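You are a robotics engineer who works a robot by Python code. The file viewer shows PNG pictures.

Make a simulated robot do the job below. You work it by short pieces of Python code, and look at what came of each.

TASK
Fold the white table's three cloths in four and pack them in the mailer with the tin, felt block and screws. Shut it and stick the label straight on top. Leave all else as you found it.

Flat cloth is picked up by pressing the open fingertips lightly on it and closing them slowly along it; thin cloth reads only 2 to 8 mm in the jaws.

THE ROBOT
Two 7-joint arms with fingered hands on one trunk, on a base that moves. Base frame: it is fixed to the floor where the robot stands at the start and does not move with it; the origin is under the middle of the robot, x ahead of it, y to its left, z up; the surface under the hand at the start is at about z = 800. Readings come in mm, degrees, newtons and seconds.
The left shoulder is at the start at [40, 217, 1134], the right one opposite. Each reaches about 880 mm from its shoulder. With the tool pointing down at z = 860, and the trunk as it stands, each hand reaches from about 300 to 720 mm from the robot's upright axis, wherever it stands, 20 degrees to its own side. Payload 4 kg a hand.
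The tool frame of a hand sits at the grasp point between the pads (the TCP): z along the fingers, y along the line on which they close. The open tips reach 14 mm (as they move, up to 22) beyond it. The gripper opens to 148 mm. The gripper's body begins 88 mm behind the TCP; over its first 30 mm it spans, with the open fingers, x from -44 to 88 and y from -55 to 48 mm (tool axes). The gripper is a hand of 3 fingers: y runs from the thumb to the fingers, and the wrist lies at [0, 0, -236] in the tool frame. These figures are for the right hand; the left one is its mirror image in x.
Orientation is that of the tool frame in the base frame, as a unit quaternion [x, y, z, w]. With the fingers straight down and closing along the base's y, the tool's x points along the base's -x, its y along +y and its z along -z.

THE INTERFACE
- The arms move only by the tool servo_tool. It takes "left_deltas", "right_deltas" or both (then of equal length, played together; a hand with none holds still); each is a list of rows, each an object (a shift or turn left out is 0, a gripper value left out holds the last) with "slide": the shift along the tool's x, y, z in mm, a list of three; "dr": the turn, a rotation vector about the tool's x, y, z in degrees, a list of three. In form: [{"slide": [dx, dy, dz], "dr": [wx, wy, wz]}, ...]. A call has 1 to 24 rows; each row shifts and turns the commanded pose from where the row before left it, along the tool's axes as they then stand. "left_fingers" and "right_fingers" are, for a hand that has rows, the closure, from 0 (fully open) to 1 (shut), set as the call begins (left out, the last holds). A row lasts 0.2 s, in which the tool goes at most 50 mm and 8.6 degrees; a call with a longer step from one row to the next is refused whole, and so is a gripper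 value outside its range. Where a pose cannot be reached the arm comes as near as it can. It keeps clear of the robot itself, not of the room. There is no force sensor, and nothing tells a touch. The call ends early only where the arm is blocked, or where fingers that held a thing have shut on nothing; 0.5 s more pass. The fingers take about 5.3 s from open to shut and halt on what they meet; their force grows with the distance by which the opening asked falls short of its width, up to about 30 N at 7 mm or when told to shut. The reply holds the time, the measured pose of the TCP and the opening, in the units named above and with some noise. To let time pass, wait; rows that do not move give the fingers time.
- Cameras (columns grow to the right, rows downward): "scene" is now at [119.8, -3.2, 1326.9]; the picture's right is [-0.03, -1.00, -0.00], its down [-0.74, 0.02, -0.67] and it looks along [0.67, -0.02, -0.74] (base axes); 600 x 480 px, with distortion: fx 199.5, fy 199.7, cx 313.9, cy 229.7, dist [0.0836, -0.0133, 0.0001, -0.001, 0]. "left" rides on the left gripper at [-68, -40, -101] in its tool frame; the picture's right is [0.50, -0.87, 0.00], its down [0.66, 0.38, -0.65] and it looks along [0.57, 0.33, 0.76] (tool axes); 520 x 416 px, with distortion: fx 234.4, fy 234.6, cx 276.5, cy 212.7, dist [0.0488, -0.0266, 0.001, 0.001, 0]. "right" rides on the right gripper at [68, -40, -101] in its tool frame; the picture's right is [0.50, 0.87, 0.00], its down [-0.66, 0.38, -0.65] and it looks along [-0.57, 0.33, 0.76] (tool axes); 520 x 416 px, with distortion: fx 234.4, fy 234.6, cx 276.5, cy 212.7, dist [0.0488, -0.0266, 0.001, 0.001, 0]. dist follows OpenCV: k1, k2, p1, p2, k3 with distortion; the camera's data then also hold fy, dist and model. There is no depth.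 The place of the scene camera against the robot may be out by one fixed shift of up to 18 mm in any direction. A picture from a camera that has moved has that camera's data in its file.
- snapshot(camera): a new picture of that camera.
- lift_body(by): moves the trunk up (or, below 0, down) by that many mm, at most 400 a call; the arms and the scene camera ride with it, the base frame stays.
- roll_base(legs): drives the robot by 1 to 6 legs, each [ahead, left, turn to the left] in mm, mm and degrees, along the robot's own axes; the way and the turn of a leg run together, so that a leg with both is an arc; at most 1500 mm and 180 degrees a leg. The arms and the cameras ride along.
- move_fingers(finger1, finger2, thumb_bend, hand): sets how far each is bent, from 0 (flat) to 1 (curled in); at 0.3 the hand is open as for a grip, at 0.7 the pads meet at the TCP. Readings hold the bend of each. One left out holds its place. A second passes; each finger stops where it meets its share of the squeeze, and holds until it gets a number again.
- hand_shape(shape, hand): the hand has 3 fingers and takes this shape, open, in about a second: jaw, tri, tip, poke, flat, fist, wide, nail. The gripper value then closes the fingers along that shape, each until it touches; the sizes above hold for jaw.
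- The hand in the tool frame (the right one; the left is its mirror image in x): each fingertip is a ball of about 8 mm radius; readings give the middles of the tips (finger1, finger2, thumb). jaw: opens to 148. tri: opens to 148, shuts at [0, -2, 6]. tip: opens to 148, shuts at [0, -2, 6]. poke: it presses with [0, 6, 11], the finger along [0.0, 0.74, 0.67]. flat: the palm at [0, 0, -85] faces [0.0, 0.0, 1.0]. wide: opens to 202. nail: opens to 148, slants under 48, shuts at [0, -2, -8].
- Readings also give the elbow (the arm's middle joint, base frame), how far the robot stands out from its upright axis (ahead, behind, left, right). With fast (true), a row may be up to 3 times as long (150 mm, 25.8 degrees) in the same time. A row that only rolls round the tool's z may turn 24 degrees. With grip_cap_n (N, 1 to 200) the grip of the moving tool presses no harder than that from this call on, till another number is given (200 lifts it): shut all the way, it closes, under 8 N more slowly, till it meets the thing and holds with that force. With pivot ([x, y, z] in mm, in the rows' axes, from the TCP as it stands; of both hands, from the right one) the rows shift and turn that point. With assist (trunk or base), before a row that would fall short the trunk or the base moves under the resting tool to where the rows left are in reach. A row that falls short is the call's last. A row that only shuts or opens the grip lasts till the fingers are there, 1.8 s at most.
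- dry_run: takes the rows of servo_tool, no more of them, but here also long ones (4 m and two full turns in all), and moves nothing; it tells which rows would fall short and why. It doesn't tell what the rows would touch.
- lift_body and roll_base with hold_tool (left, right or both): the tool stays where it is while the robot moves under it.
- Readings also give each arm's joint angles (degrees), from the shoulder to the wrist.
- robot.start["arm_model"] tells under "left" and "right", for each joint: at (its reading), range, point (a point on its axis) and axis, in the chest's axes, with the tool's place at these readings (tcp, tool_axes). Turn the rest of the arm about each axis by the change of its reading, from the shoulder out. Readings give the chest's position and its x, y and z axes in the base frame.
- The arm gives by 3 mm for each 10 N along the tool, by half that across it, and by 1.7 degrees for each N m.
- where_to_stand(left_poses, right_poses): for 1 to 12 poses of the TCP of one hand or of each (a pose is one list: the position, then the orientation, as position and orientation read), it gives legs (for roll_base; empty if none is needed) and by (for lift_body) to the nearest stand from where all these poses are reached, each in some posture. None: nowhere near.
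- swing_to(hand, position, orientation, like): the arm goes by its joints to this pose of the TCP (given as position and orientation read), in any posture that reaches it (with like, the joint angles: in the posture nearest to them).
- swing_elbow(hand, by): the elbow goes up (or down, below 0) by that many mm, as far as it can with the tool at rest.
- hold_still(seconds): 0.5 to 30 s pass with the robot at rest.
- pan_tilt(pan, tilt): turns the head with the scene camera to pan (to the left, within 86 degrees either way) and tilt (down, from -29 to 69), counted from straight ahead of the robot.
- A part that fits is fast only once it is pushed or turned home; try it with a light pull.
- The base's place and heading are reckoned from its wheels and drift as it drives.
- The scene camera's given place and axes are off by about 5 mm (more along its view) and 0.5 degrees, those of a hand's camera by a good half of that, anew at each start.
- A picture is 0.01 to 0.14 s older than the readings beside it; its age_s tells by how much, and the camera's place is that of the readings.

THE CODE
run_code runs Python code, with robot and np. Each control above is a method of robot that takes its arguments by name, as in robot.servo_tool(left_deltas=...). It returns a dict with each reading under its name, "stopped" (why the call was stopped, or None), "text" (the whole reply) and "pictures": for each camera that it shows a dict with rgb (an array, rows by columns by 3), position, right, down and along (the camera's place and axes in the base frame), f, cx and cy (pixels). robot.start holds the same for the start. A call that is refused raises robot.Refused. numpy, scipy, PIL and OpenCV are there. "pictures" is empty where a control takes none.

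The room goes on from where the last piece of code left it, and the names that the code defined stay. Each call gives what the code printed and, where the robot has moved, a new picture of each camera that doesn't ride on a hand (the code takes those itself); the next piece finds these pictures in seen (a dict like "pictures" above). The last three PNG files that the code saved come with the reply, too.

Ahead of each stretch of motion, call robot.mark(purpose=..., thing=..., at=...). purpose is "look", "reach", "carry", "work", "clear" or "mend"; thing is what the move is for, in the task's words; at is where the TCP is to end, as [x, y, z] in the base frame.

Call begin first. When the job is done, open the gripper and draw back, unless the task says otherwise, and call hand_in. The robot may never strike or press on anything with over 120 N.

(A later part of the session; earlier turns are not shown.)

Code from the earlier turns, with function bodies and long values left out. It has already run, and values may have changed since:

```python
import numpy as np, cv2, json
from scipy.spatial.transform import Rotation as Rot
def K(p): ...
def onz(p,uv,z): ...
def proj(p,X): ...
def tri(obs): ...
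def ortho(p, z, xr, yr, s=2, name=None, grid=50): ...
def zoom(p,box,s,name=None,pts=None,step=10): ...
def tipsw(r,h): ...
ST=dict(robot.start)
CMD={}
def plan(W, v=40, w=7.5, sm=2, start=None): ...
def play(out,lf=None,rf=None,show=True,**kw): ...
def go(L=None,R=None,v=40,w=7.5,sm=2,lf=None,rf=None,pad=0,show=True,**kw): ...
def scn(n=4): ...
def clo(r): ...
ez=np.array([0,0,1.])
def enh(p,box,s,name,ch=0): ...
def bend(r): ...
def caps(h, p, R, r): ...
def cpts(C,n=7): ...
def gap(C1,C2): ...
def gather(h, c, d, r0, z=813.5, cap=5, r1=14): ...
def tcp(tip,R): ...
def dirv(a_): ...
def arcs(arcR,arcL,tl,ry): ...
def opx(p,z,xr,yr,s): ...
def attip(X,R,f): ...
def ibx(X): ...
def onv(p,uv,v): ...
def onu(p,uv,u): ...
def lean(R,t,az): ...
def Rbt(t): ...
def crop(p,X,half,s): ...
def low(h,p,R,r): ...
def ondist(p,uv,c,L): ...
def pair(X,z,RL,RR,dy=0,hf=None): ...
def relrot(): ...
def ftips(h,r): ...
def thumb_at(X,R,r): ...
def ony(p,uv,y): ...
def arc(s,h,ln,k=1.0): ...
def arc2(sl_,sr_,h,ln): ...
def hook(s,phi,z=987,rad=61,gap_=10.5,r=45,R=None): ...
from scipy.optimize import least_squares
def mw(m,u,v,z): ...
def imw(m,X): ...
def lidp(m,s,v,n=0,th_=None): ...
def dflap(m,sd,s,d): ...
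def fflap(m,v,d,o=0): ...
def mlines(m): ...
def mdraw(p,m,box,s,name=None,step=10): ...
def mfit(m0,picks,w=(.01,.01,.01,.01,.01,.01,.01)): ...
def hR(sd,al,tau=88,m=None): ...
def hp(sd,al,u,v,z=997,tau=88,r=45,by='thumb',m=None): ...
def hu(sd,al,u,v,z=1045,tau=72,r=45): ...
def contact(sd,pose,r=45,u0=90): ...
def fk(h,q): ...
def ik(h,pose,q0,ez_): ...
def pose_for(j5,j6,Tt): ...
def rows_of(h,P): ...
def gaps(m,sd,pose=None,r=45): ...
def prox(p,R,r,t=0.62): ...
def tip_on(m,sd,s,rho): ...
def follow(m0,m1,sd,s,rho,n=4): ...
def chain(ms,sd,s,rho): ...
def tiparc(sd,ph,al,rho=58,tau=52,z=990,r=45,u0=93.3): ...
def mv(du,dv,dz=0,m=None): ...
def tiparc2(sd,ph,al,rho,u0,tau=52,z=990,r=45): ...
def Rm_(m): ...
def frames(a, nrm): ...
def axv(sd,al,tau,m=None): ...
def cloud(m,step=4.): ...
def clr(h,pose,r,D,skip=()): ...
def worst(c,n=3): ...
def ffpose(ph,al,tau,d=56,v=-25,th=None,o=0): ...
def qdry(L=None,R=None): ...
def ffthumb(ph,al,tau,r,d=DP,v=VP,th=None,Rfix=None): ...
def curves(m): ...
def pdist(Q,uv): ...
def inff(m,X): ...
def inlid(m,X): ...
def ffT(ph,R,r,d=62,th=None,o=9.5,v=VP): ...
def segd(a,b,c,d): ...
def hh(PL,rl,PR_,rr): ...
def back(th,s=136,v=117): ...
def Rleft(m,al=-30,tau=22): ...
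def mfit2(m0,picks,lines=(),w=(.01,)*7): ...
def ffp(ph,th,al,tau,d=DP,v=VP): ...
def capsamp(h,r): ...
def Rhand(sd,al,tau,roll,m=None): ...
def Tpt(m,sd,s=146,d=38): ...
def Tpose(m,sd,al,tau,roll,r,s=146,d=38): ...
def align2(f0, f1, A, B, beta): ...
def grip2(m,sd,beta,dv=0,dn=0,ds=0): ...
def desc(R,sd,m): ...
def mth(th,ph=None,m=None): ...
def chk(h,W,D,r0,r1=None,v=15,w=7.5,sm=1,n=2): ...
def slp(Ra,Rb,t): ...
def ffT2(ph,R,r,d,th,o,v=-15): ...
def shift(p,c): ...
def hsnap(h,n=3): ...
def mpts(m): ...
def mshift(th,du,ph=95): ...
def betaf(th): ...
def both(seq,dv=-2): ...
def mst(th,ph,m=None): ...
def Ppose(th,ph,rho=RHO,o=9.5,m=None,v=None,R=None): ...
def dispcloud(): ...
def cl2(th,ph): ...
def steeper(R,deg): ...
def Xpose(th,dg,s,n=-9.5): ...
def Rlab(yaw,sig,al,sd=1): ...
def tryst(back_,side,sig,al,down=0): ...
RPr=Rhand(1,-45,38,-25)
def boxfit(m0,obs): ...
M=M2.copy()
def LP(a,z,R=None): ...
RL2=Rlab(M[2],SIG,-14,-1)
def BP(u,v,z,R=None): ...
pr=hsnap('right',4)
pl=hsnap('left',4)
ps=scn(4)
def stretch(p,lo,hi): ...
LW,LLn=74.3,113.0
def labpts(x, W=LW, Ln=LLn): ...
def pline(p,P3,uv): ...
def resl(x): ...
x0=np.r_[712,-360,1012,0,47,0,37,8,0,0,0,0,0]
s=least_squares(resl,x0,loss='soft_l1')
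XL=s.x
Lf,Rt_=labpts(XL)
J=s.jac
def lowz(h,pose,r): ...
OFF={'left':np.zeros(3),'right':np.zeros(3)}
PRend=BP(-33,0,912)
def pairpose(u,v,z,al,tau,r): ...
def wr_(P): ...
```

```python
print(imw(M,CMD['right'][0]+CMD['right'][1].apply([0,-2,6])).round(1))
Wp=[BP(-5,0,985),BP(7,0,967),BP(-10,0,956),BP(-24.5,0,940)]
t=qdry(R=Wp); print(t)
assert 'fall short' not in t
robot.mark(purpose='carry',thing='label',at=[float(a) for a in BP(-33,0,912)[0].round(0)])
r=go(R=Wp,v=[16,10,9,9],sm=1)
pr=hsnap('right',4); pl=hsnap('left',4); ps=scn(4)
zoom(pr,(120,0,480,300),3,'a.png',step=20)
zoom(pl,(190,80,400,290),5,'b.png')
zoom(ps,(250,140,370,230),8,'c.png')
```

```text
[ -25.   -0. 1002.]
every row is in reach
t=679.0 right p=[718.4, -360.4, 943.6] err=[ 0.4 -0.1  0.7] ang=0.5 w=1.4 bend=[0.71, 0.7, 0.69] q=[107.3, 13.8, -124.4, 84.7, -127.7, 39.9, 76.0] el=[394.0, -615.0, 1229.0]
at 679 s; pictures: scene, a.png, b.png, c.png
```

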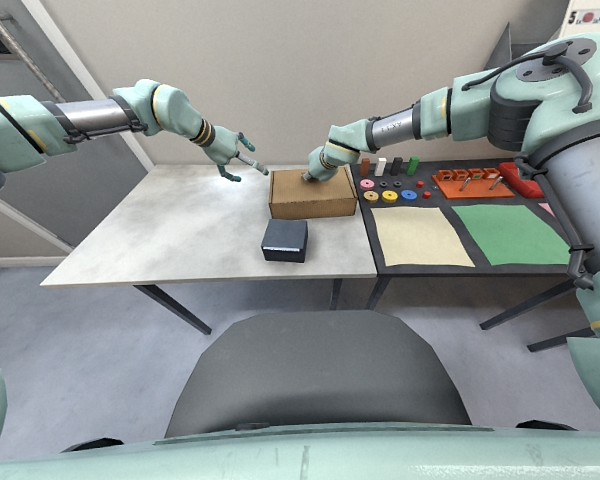

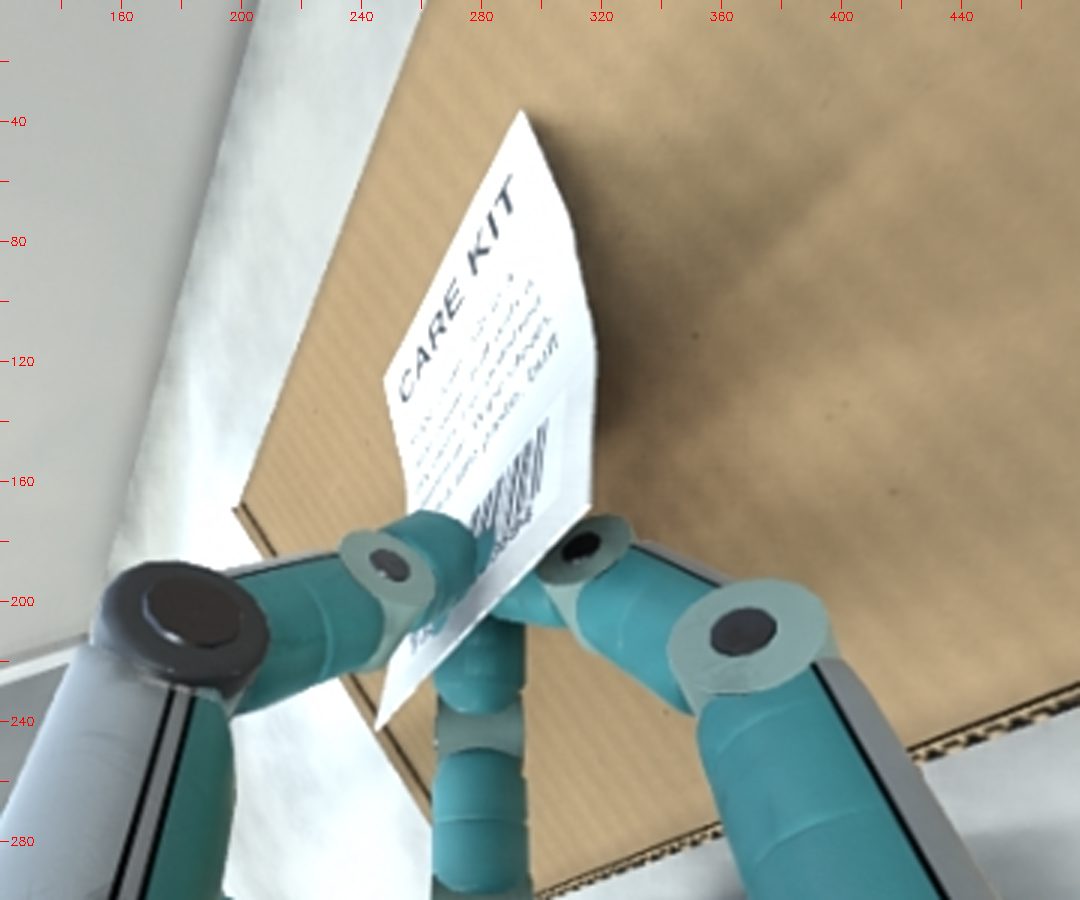

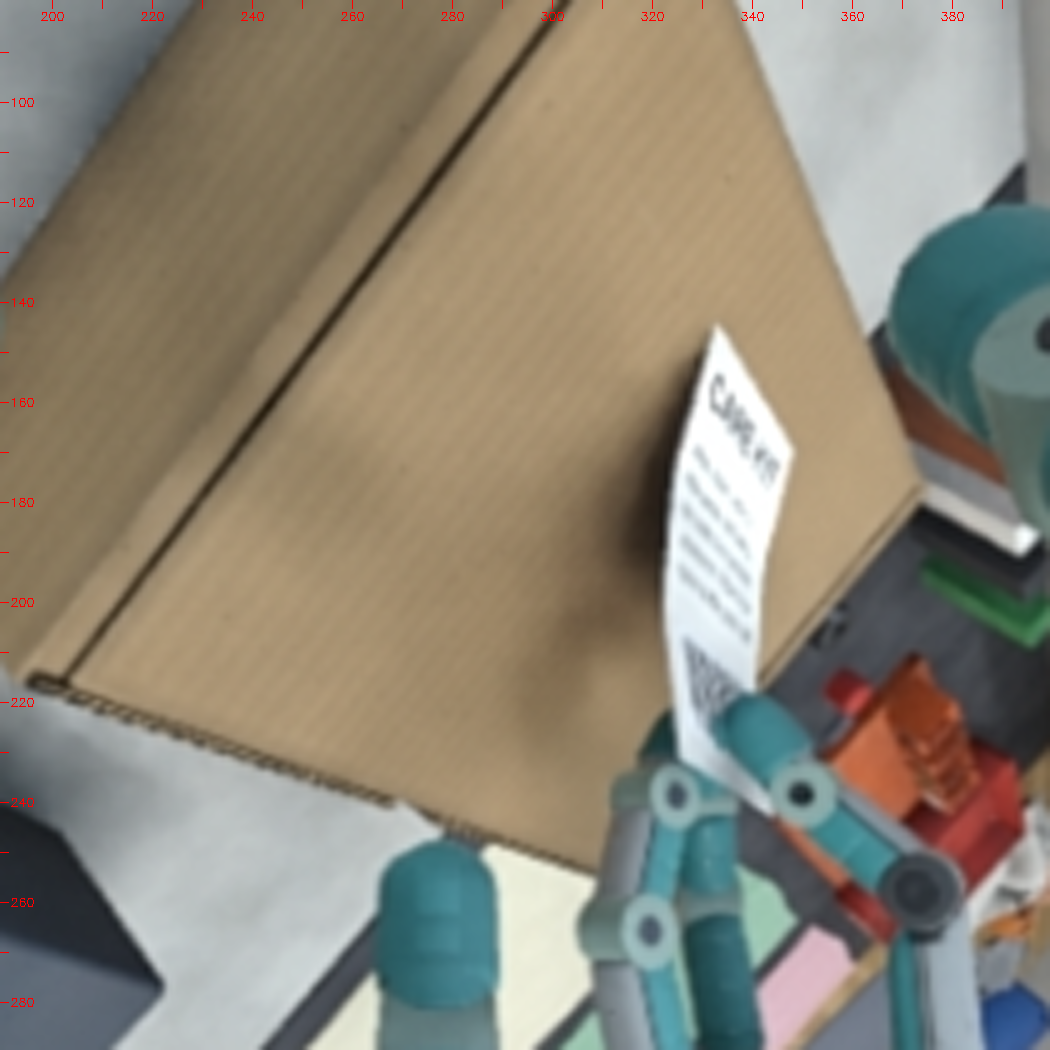

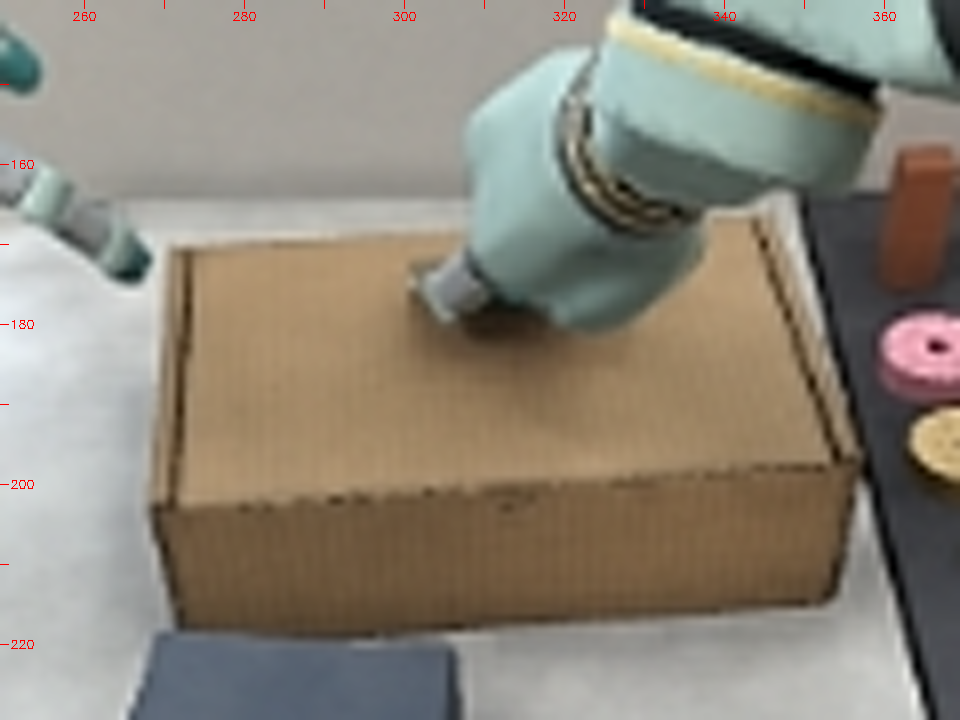

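```python
for p,uv in ((pr,[(293.0,35.8),(247.2,125.8)]),(pl,[(348.3,169.3),(332.8,144.0)])):
    Q=imw(M,onz(p,np.array(uv),887.5)); d=Q[1]-Q[0]; print(Q.round(1),np.linalg.norm(d).round(1),np.degrees(np.arctan2(-d[0],d[1])).round(2))
print(tri([(pr,(293.0,35.8)),(pl,(348.3,169.3))]),tri([(pr,(247.2,125.8)),(pl,(332.8,144.0))]))
ortho(pr,887.5,(630,860),(-530,-190),3,'a.png'); ortho(pl,887.5,(630,860),(-530,-190),3,'b.png')
```

```text
[[ 55.9 -35.6 887.5]
 [ 55.8  38.9 887.5]] 74.5 0.09
[[ 56.6 -34.  887.5]
 [ 55.3  41.6 887.5]] 75.6 0.95
(array([ 804.7, -394.1,  886.7]), [[-0.2, -0.2], [-0.1, 0.0]]) (array([ 804.1, -319.1,  886.4]), [[0.3, 0.3], [0.3, -0.1]])
at 679 s; pictures: a.png, b.png
```

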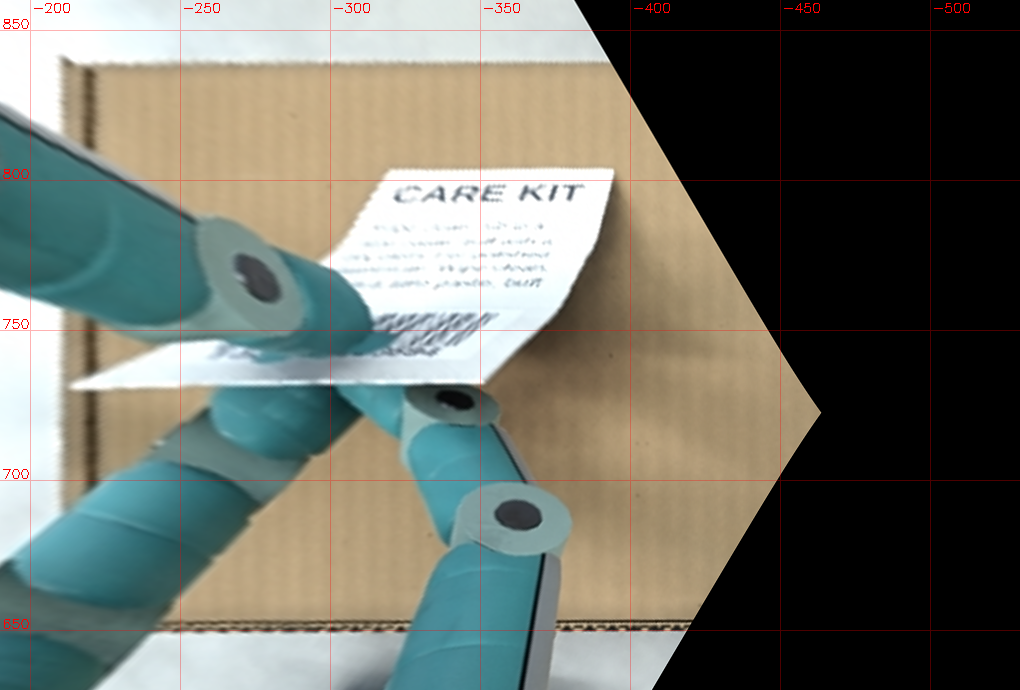

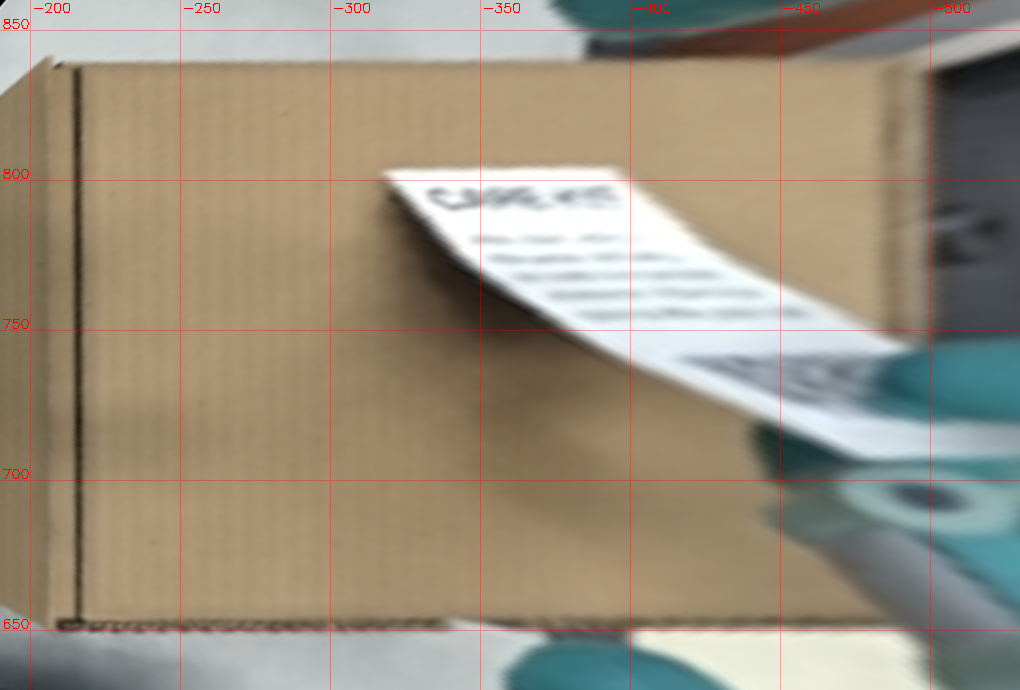

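```python
def TP(u,v,z,R,r_):
    return (attip(mw(M,u,v,z),R,ftips('left',r_)[0]),R)
for al,tau,roll,r_ in [(-42,42,5,45),(-40,43,0,45),(-40,42,10,40),(-45,42,-10,50),(-40,45,0,60),(-35,42,10,45),(-45,40,-15,60),(-40,43,-10,60)]:
    R=Rhand(1,al,tau,roll); P=TP(38,16,895,R,r_)
    print(al,tau,roll,r_,'low',lowz('left',P,r_)[:3],'hh',hh(P,r_,PRend,8),hh(P,r_,PRend,18),'reach',wr_(P).round(0),wr_(TP(46,-18,895,R,r_)).round(0),'turn',np.degrees((R*RPr.inv()).magnitude()).round(0),qdry(L=[TP(38,16,915,R,r_),P,TP(-46,16,895,R,r_),TP(-46,-16,895,R,r_),TP(46,-16,895,R,r_)])[:60])
```

```text
-42 42 5 45 low [973.5, 948.9, 933.8] hh (24.1, 9, 6) (21.4, 9, 6) reach 638.0 655.0 turn 33.0 left hand would fall short: row 5 (row 5: the arm is stretch
-40 43 0 45 low [970.9, 946.8, 932.5] hh (19.8, 9, 6) (16.3, 0, 6) reach 631.0 648.0 turn 30.0 every row is in reach
-40 42 10 40 low [971.7, 946.2, 930.1] hh (24.2, 9, 6) (21.8, 9, 6) reach 634.0 651.0 turn 39.0 every row is in reach
-45 42 -10 50 low [967.2, 943.6, 930.9] hh (12.0, 0, 6) (7.4, 0, 6) reach 638.0 655.0 turn 16.0 left hand would fall short: row 5 (row 5: the arm is stretch
-40 45 0 60 low [985.1, 963.1, 950.1] hh (23.6, 9, 6) (20.4, 9, 6) reach 634.0 651.0 turn 30.0 every row is in reach
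-35 42 10 45 low [976.2, 951.2, 935.5] hh (22.0, 9, 6) (19.3, 9, 6) reach 632.0 650.0 turn 44.0 every row is in reach
-45 40 -15 60 low [969.7, 945.5, 933.7] hh (15.5, 9, 6) (12.0, 9, 6) reach 646.0 664.0 turn 10.0 left hand would fall short: row 5 (row 5: the arm is stretch
-40 43 -10 60 low [975.7, 952.8, 940.8] hh (16.2, 9, 6) (12.9, 9, 6) reach 636.0 654.0 turn 20.0 left hand would fall short: row 5 (row 5: the arm is stretch
at 679 s; pictures: scene
```

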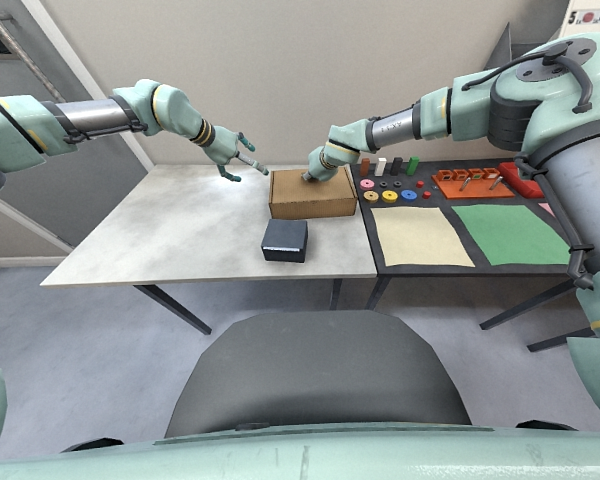

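```python
RT_=Rhand(1,-37,43,-4); rL=60
P=TP(38,16,895,RT_,rL); print(lowz('left',P,rL)[3:6],hh(P,rL,PRend,8),hh(P,rL,PRend,18),wr_(P))
print(imw(M,tipsw(ST,'left')).round(0))
WLp=[TP(15,130,935,slp(RPr,RT_,0.45),rL),TP(36,50,918,slp(RPr,RT_,0.9),rL),TP(38,17,903,RT_,rL)]
WRp=[BP(-30,0,927),BP(-33,0,914),BP(-33.4,0,912)]
out=plan({'left':WLp,'right':WRp},[26,22,10],7.5,1)
for a,b in zip(out['left'],out['right']):
    print(imw(M,a[0]+a[1].apply(ftips('left',rL)[0])).round(0),min(lowz('left',a,rL)),hh(a,rL,b,8),imw(M,b[0]+b[1].apply([0,-2,6])).round(0))
print(qdry(L=WLp,R=WRp))
```

```text
[912.3, 888.6, 886.5] (19.1, 9, 6) (15.7, 9, 6) 636.5931558611741
[[ -41.  237.  944.]
 [ -68.  144.  980.]
 [  22.  185. 1008.]]
[-35. 226. 942.] 933.7 (84.5, 1, 3) [-25.  -0. 939.]
[-23. 204. 940.] 931.9 (67.6, 1, 3) [-26.  -0. 936.]
[-12. 181. 939.] 930.2 (58.0, 1, 3) [-27.  -0. 933.]
[  0. 159. 937.] 928.5 (52.8, 1, 6) [-29.  -0. 930.]
[ 12. 136. 935.] 926.8 (31.8, 1, 6) [-30.  -0. 928.]
[ 19. 114. 932.] 923.1 (18.9, 1, 6) [-31.  -0. 924.]
[ 25.  93. 927.] 918.4 (17.8, 1, 6) [-31.   0. 921.]
[ 30.  71. 922.] 913.8 (25.8, 1, 6) [-32.  -0. 917.]
[ 35.  51. 918.] 909.3 (35.4, 0, 6) [-33.   0. 914.]
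[ 37.  40. 914.] 905.1 (37.2, 0, 6) [-33.  -0. 913.]
[ 37.  31. 909.] 900.8 (37.5, 0, 6) [-33.  -0. 913.]
[ 38.  22. 905.] 896.6 (29.4, 9, 6) [-33.   0. 912.]
[ 38.  17. 903.] 894.5 (25.5, 9, 6) [-33.   0. 912.]
every row is in reach
at 679 s; pictures: scene
```

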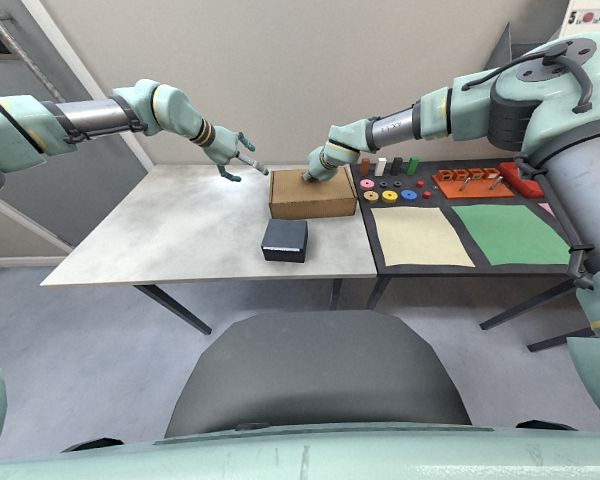

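```python
WLp=[TP(26,135,935,slp(RPr,RT_,0.45),rL),TP(39,50,918,slp(RPr,RT_,0.9),rL),TP(38,17,902,RT_,rL)]
out=plan({'left':WLp,'right':WRp},[26,22,10],7.5,1)
print(min(hh(a,rL,b,8)[0] for a,b in zip(out['left'],out['right'])))
t=qdry(L=WLp,R=WRp); assert 'fall short' not in t
robot.mark(purpose='reach',thing='label',at=[float(a) for a in WLp[-1][0].round(0)])
r=play(out)
print(imw(M,tipsw(ST,'left')).round(1))
pr=hsnap('right',4); pl=hsnap('left',4); ps=scn(4)
ortho(pr,887.5,(630,860),(-500,-190),3,'a.png'); zoom(pl,(0,0,520,416),2,'b.png',step=20); zoom(pr,(0,0,520,416),2,'c.png',step=20)
```

```text
24.8
t=682.6 left p=[813.8, -368.8, 948.1] err=[-1.3  0.2  0.9] ang=0.3 w=103.9 bend=[0.42, 0.42, 0.42] q=[92.3, 3.7, -102.1, 38.3, -92.2, 48.1, 43.7] el=[441.0, -127.0, 1147.0]
t=682.6 right p=[708.8, -361.2, 915.5] err=[-0.3 -0.9  0.6] ang=0.4 w=1.4 bend=[0.71, 0.7, 0.69] q=[104.3, 14.3, -124.0, 86.8, -135.0, 41.8, 80.4] el=[398.0, -618.0, 1211.0]
[[ 37.2  17.5 902.9]
 [ 53.  -66.8 961.3]
 [118.8  11.8 966.7]]
at 683 s; pictures: scene, a.png, b.png, c.png
```

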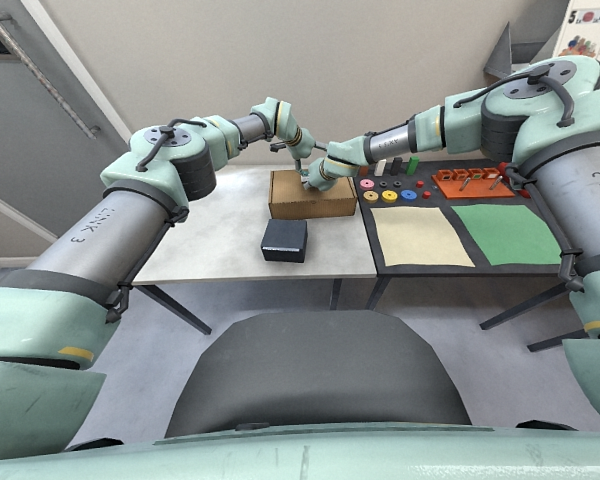

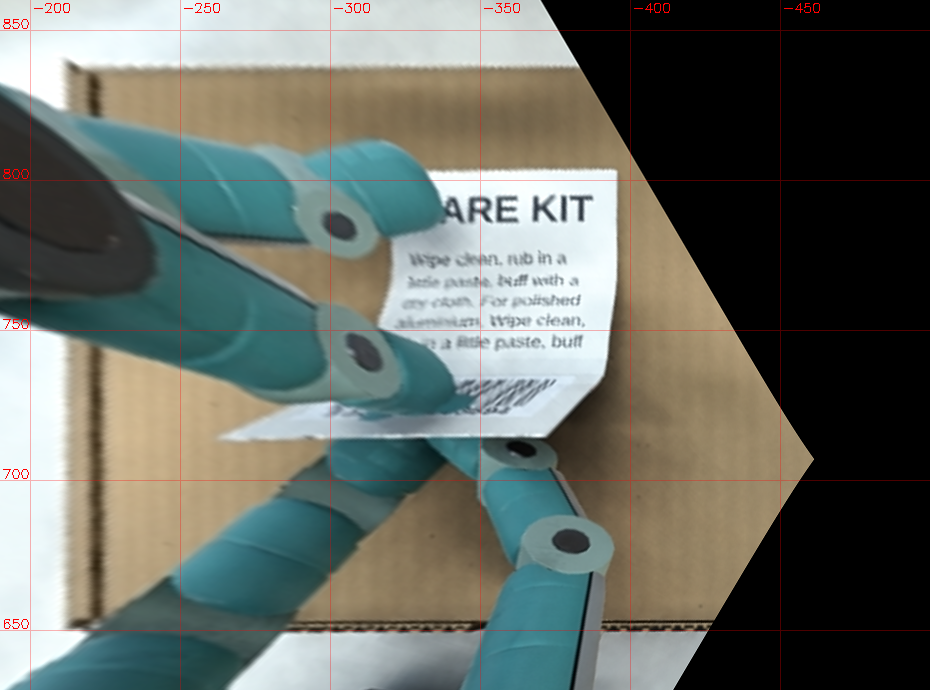

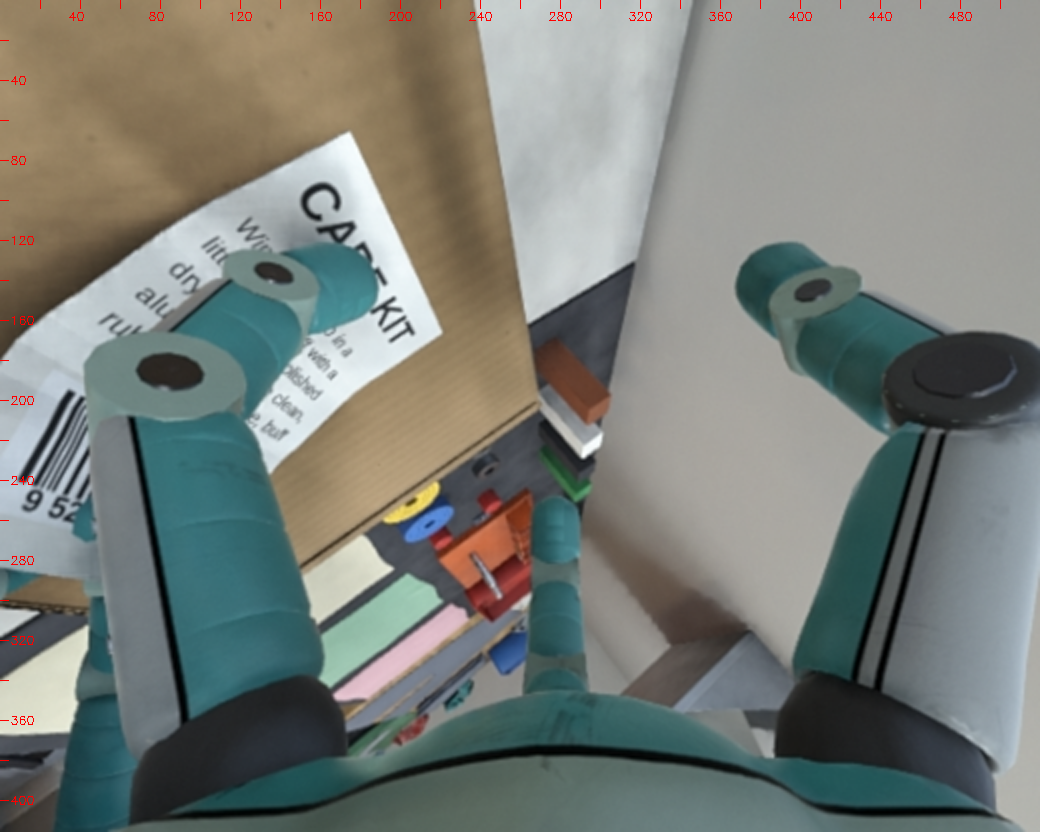

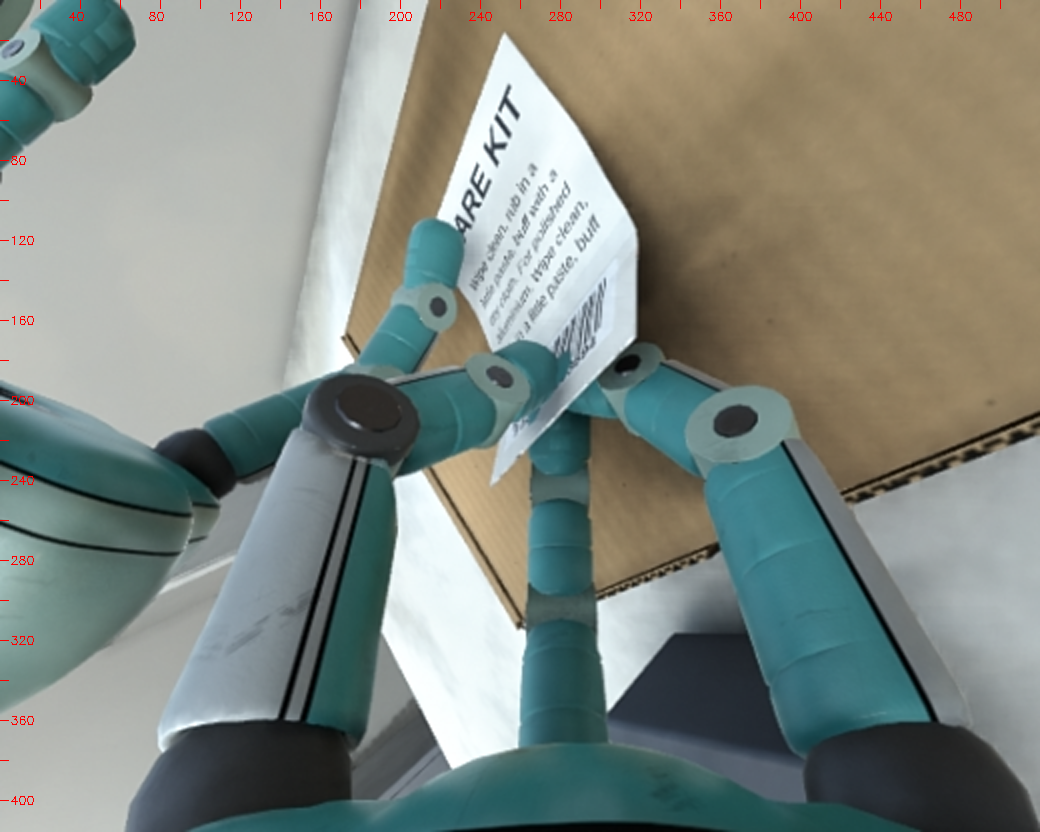

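```python
Pq=TP(39,15,891,RT_,rL)
robot.mark(purpose='work',thing='label',at=[float(a) for a in Pq[0].round(0)])
r=go(L=[Pq],v=4,sm=1,pad=1)
print(imw(M,tipsw(ST,'left')).round(1),ST['left_fingertips'])
pl0=pl; pr0=pr
pr=hsnap('right',4); pl=hsnap('left',4); ps=scn(4)
ortho(pr,887.5,(630,860),(-500,-190),3,'a.png'); zoom(pl,(0,0,520,416),2,'b.png',step=20); zoom(ps,(250,140,370,230),8,'c.png')
```

```text
t=683.9 left p=[814.3, -370.5, 938.5] err=[-1.8  0.5  2.3] ang=0.4 w=103.2 bend=[0.43, 0.42, 0.42] q=[91.2, 2.7, -101.8, 36.4, -91.8, 47.8, 42.4] el=[441.0, -133.0, 1140.0]
[[ 37.6  15.4 894.4]
 [ 53.4 -68.6 951.6]
 [119.4  10.  957.1]] [[-51.0, 29.5, 5.8], [51.8, 29.1, 6.7], [0.5, -59.9, 6.1]]
at 684 s; pictures: scene, a.png, b.png, c.png
```

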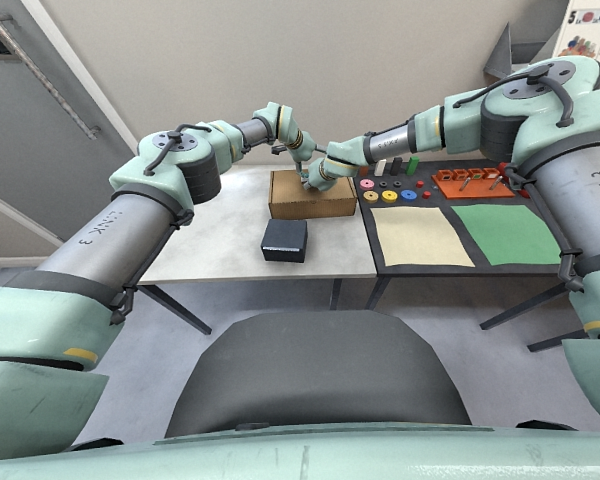

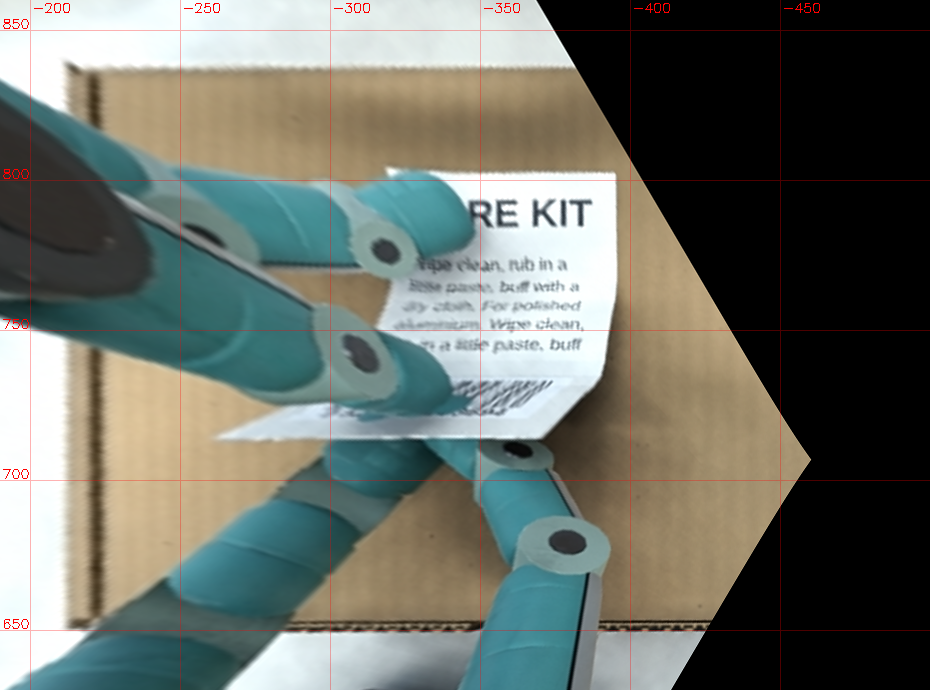

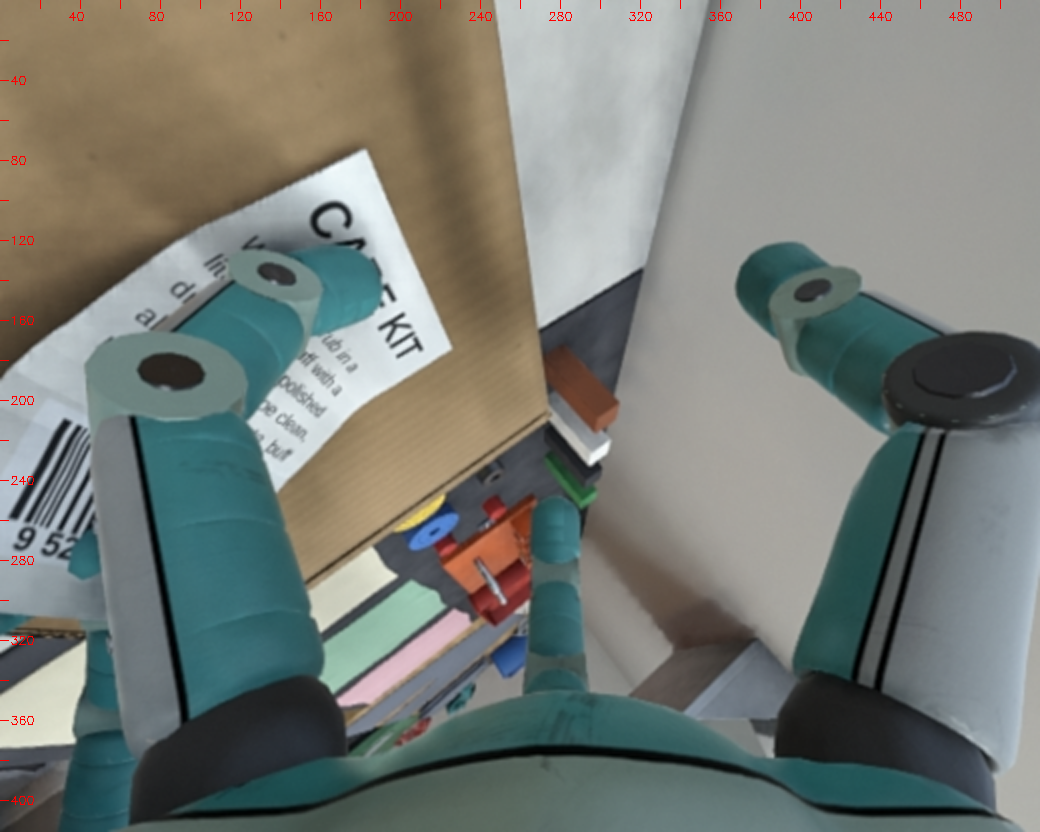

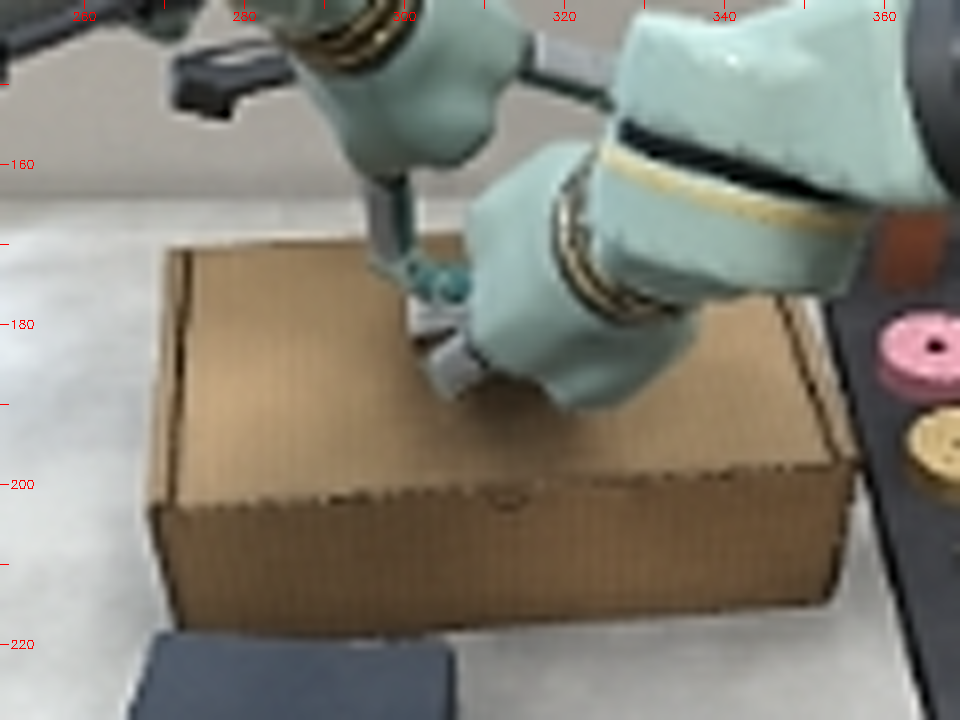

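```python
Wp=[BP(-52,0,919),BP(-82,-2,928),BP(-105,-12,948)]
t=qdry(R=Wp); print(t); assert 'fall short' not in t
robot.mark(purpose='clear',thing='label',at=[float(a) for a in Wp[-1][0].round(0)])
out=plan({'right':Wp},[7,12,18],7.5,1); out['right']=[CMD['right']]+out['right']
r=play(out,rf=clo(20))
print(imw(M,tipsw(ST,'left')).round(1),ST['left_fingertips'])
pr=hsnap('right',4); pl=hsnap('left',4); ps=scn(4)
ortho(pr,887.5,(630,860),(-500,-190),3,'a.png'); zoom(pl,(0,0,520,416),2,'b.png',step=20); zoom(pr,(0,0,520,416),2,'c.png',step=20)
```

```text
every row is in reach
t=688.1 right p=[637.6, -372.0, 951.6] err=[0.1 0.3 0.7] ang=0.3 w=24.8 bend=[0.63, 0.64, 0.63] q=[111.9, 20.0, -124.1, 106.4, -143.6, 51.3, 89.4] el=[375.0, -653.0, 1253.0]
[[ 37.6  14.2 894.9]
 [ 53.2 -70.  953.2]
 [119.1   8.6 958.4]] [[-51.8, 29.3, 6.4], [51.8, 29.1, 6.7], [0.5, -59.9, 6.1]]
at 688 s; pictures: scene, a.png, b.png, c.png
```

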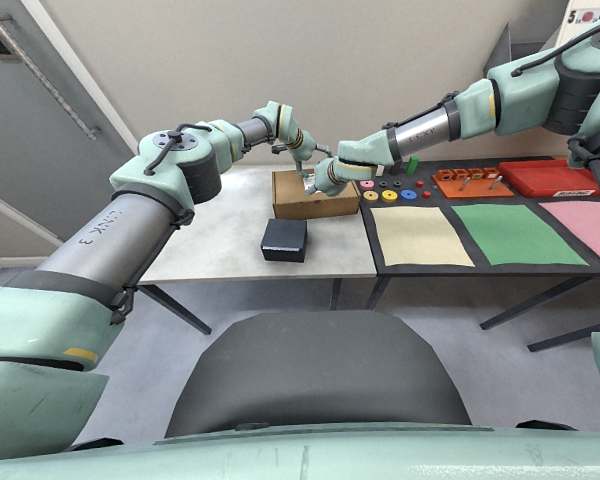

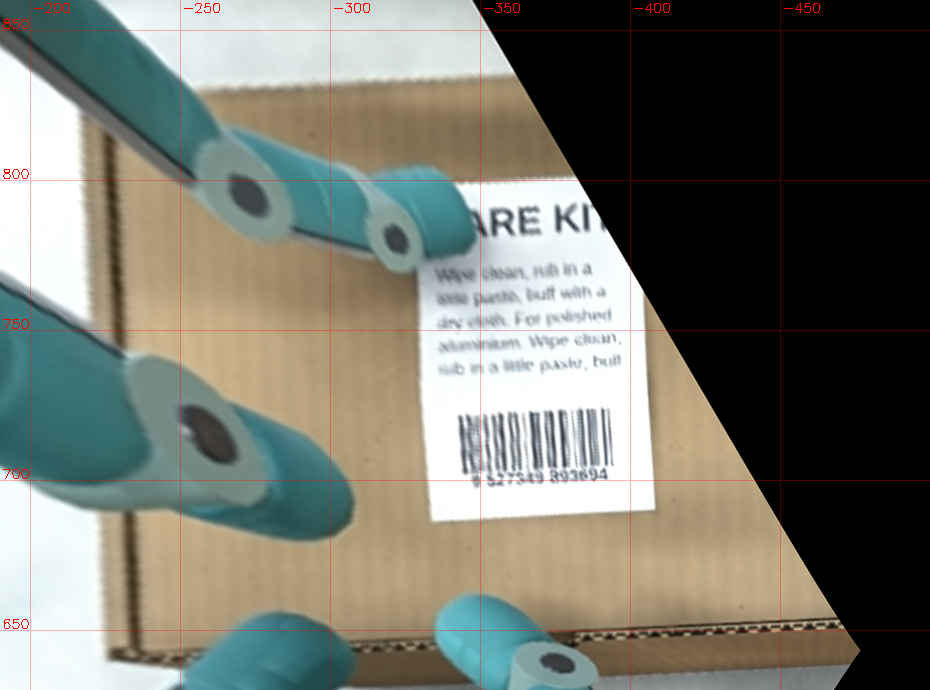

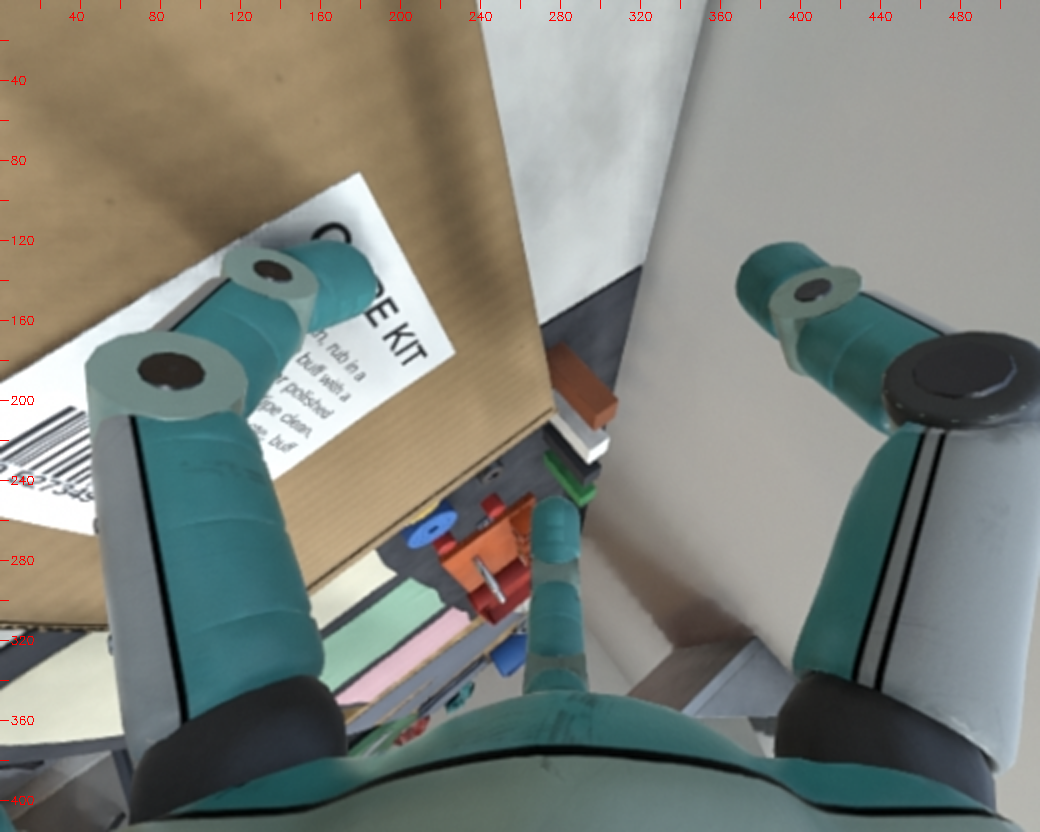

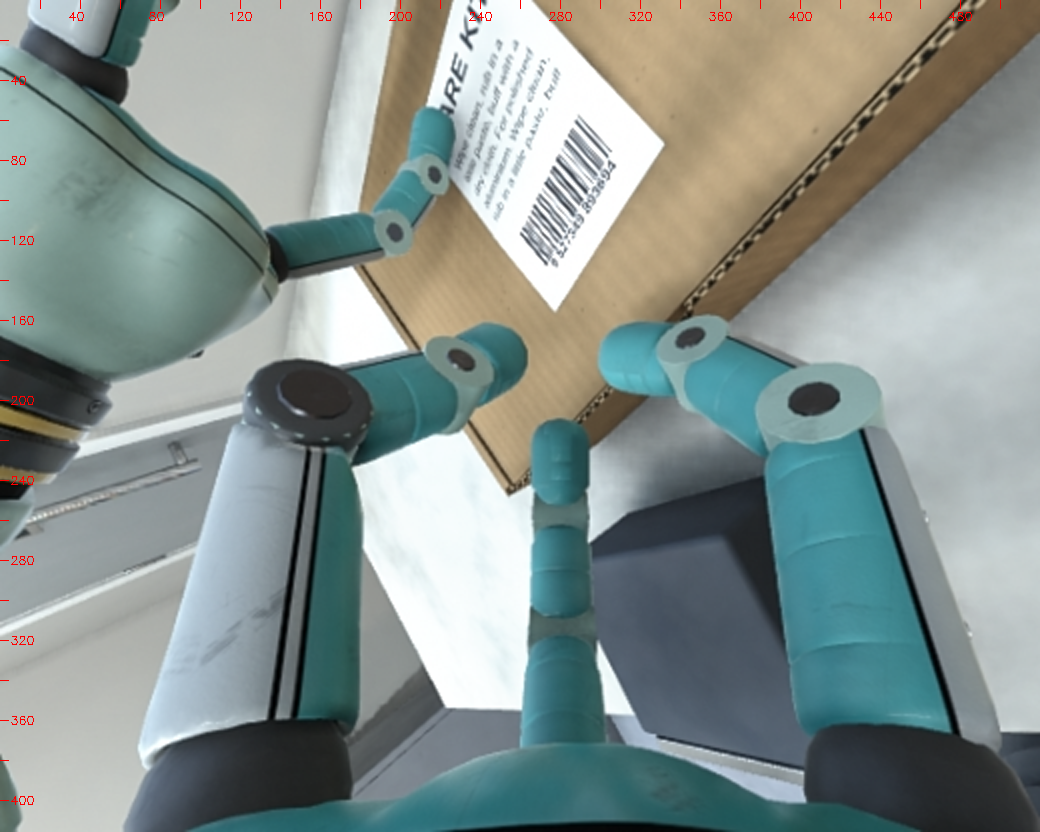

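```python
print(ST['left_position'],CMD['left'][0].round(1))
zoom(ps,(250,140,380,235),8,'a.png'); zoom(pr,(190,0,380,270),4,'b.png'); ortho(pl,887.5,(630,860),(-530,-260),3.5,'c.png')
Q=onz(pr,np.array([(332,72),(277.7,155.7)]),887.5); print(Q.round(1), np.degrees(np.arctan2(-(Q[1]-Q[0])[0],(Q[1]-Q[0])[1])))
Q2=onz(pl,np.array([(227.5,175.7),(179.5,85.8)]),887.5); print(Q2.round(1), np.degrees(np.arctan2(-(Q2[1]-Q2[0])[0],(Q2[1]-Q2[0])[1])))
```

```text
[814.0, -372.0, 939.9] [ 816.1 -371.   936.2]
[[ 690.  -408.1  887.5]
 [ 685.8 -334.3  887.5]] 3.2896891666761783
[[ 806.9 -402.8  887.5]
 [ 802.7 -329.   887.5]] 3.2164949796799647
at 688 s; pictures: a.png, b.png, c.png
```

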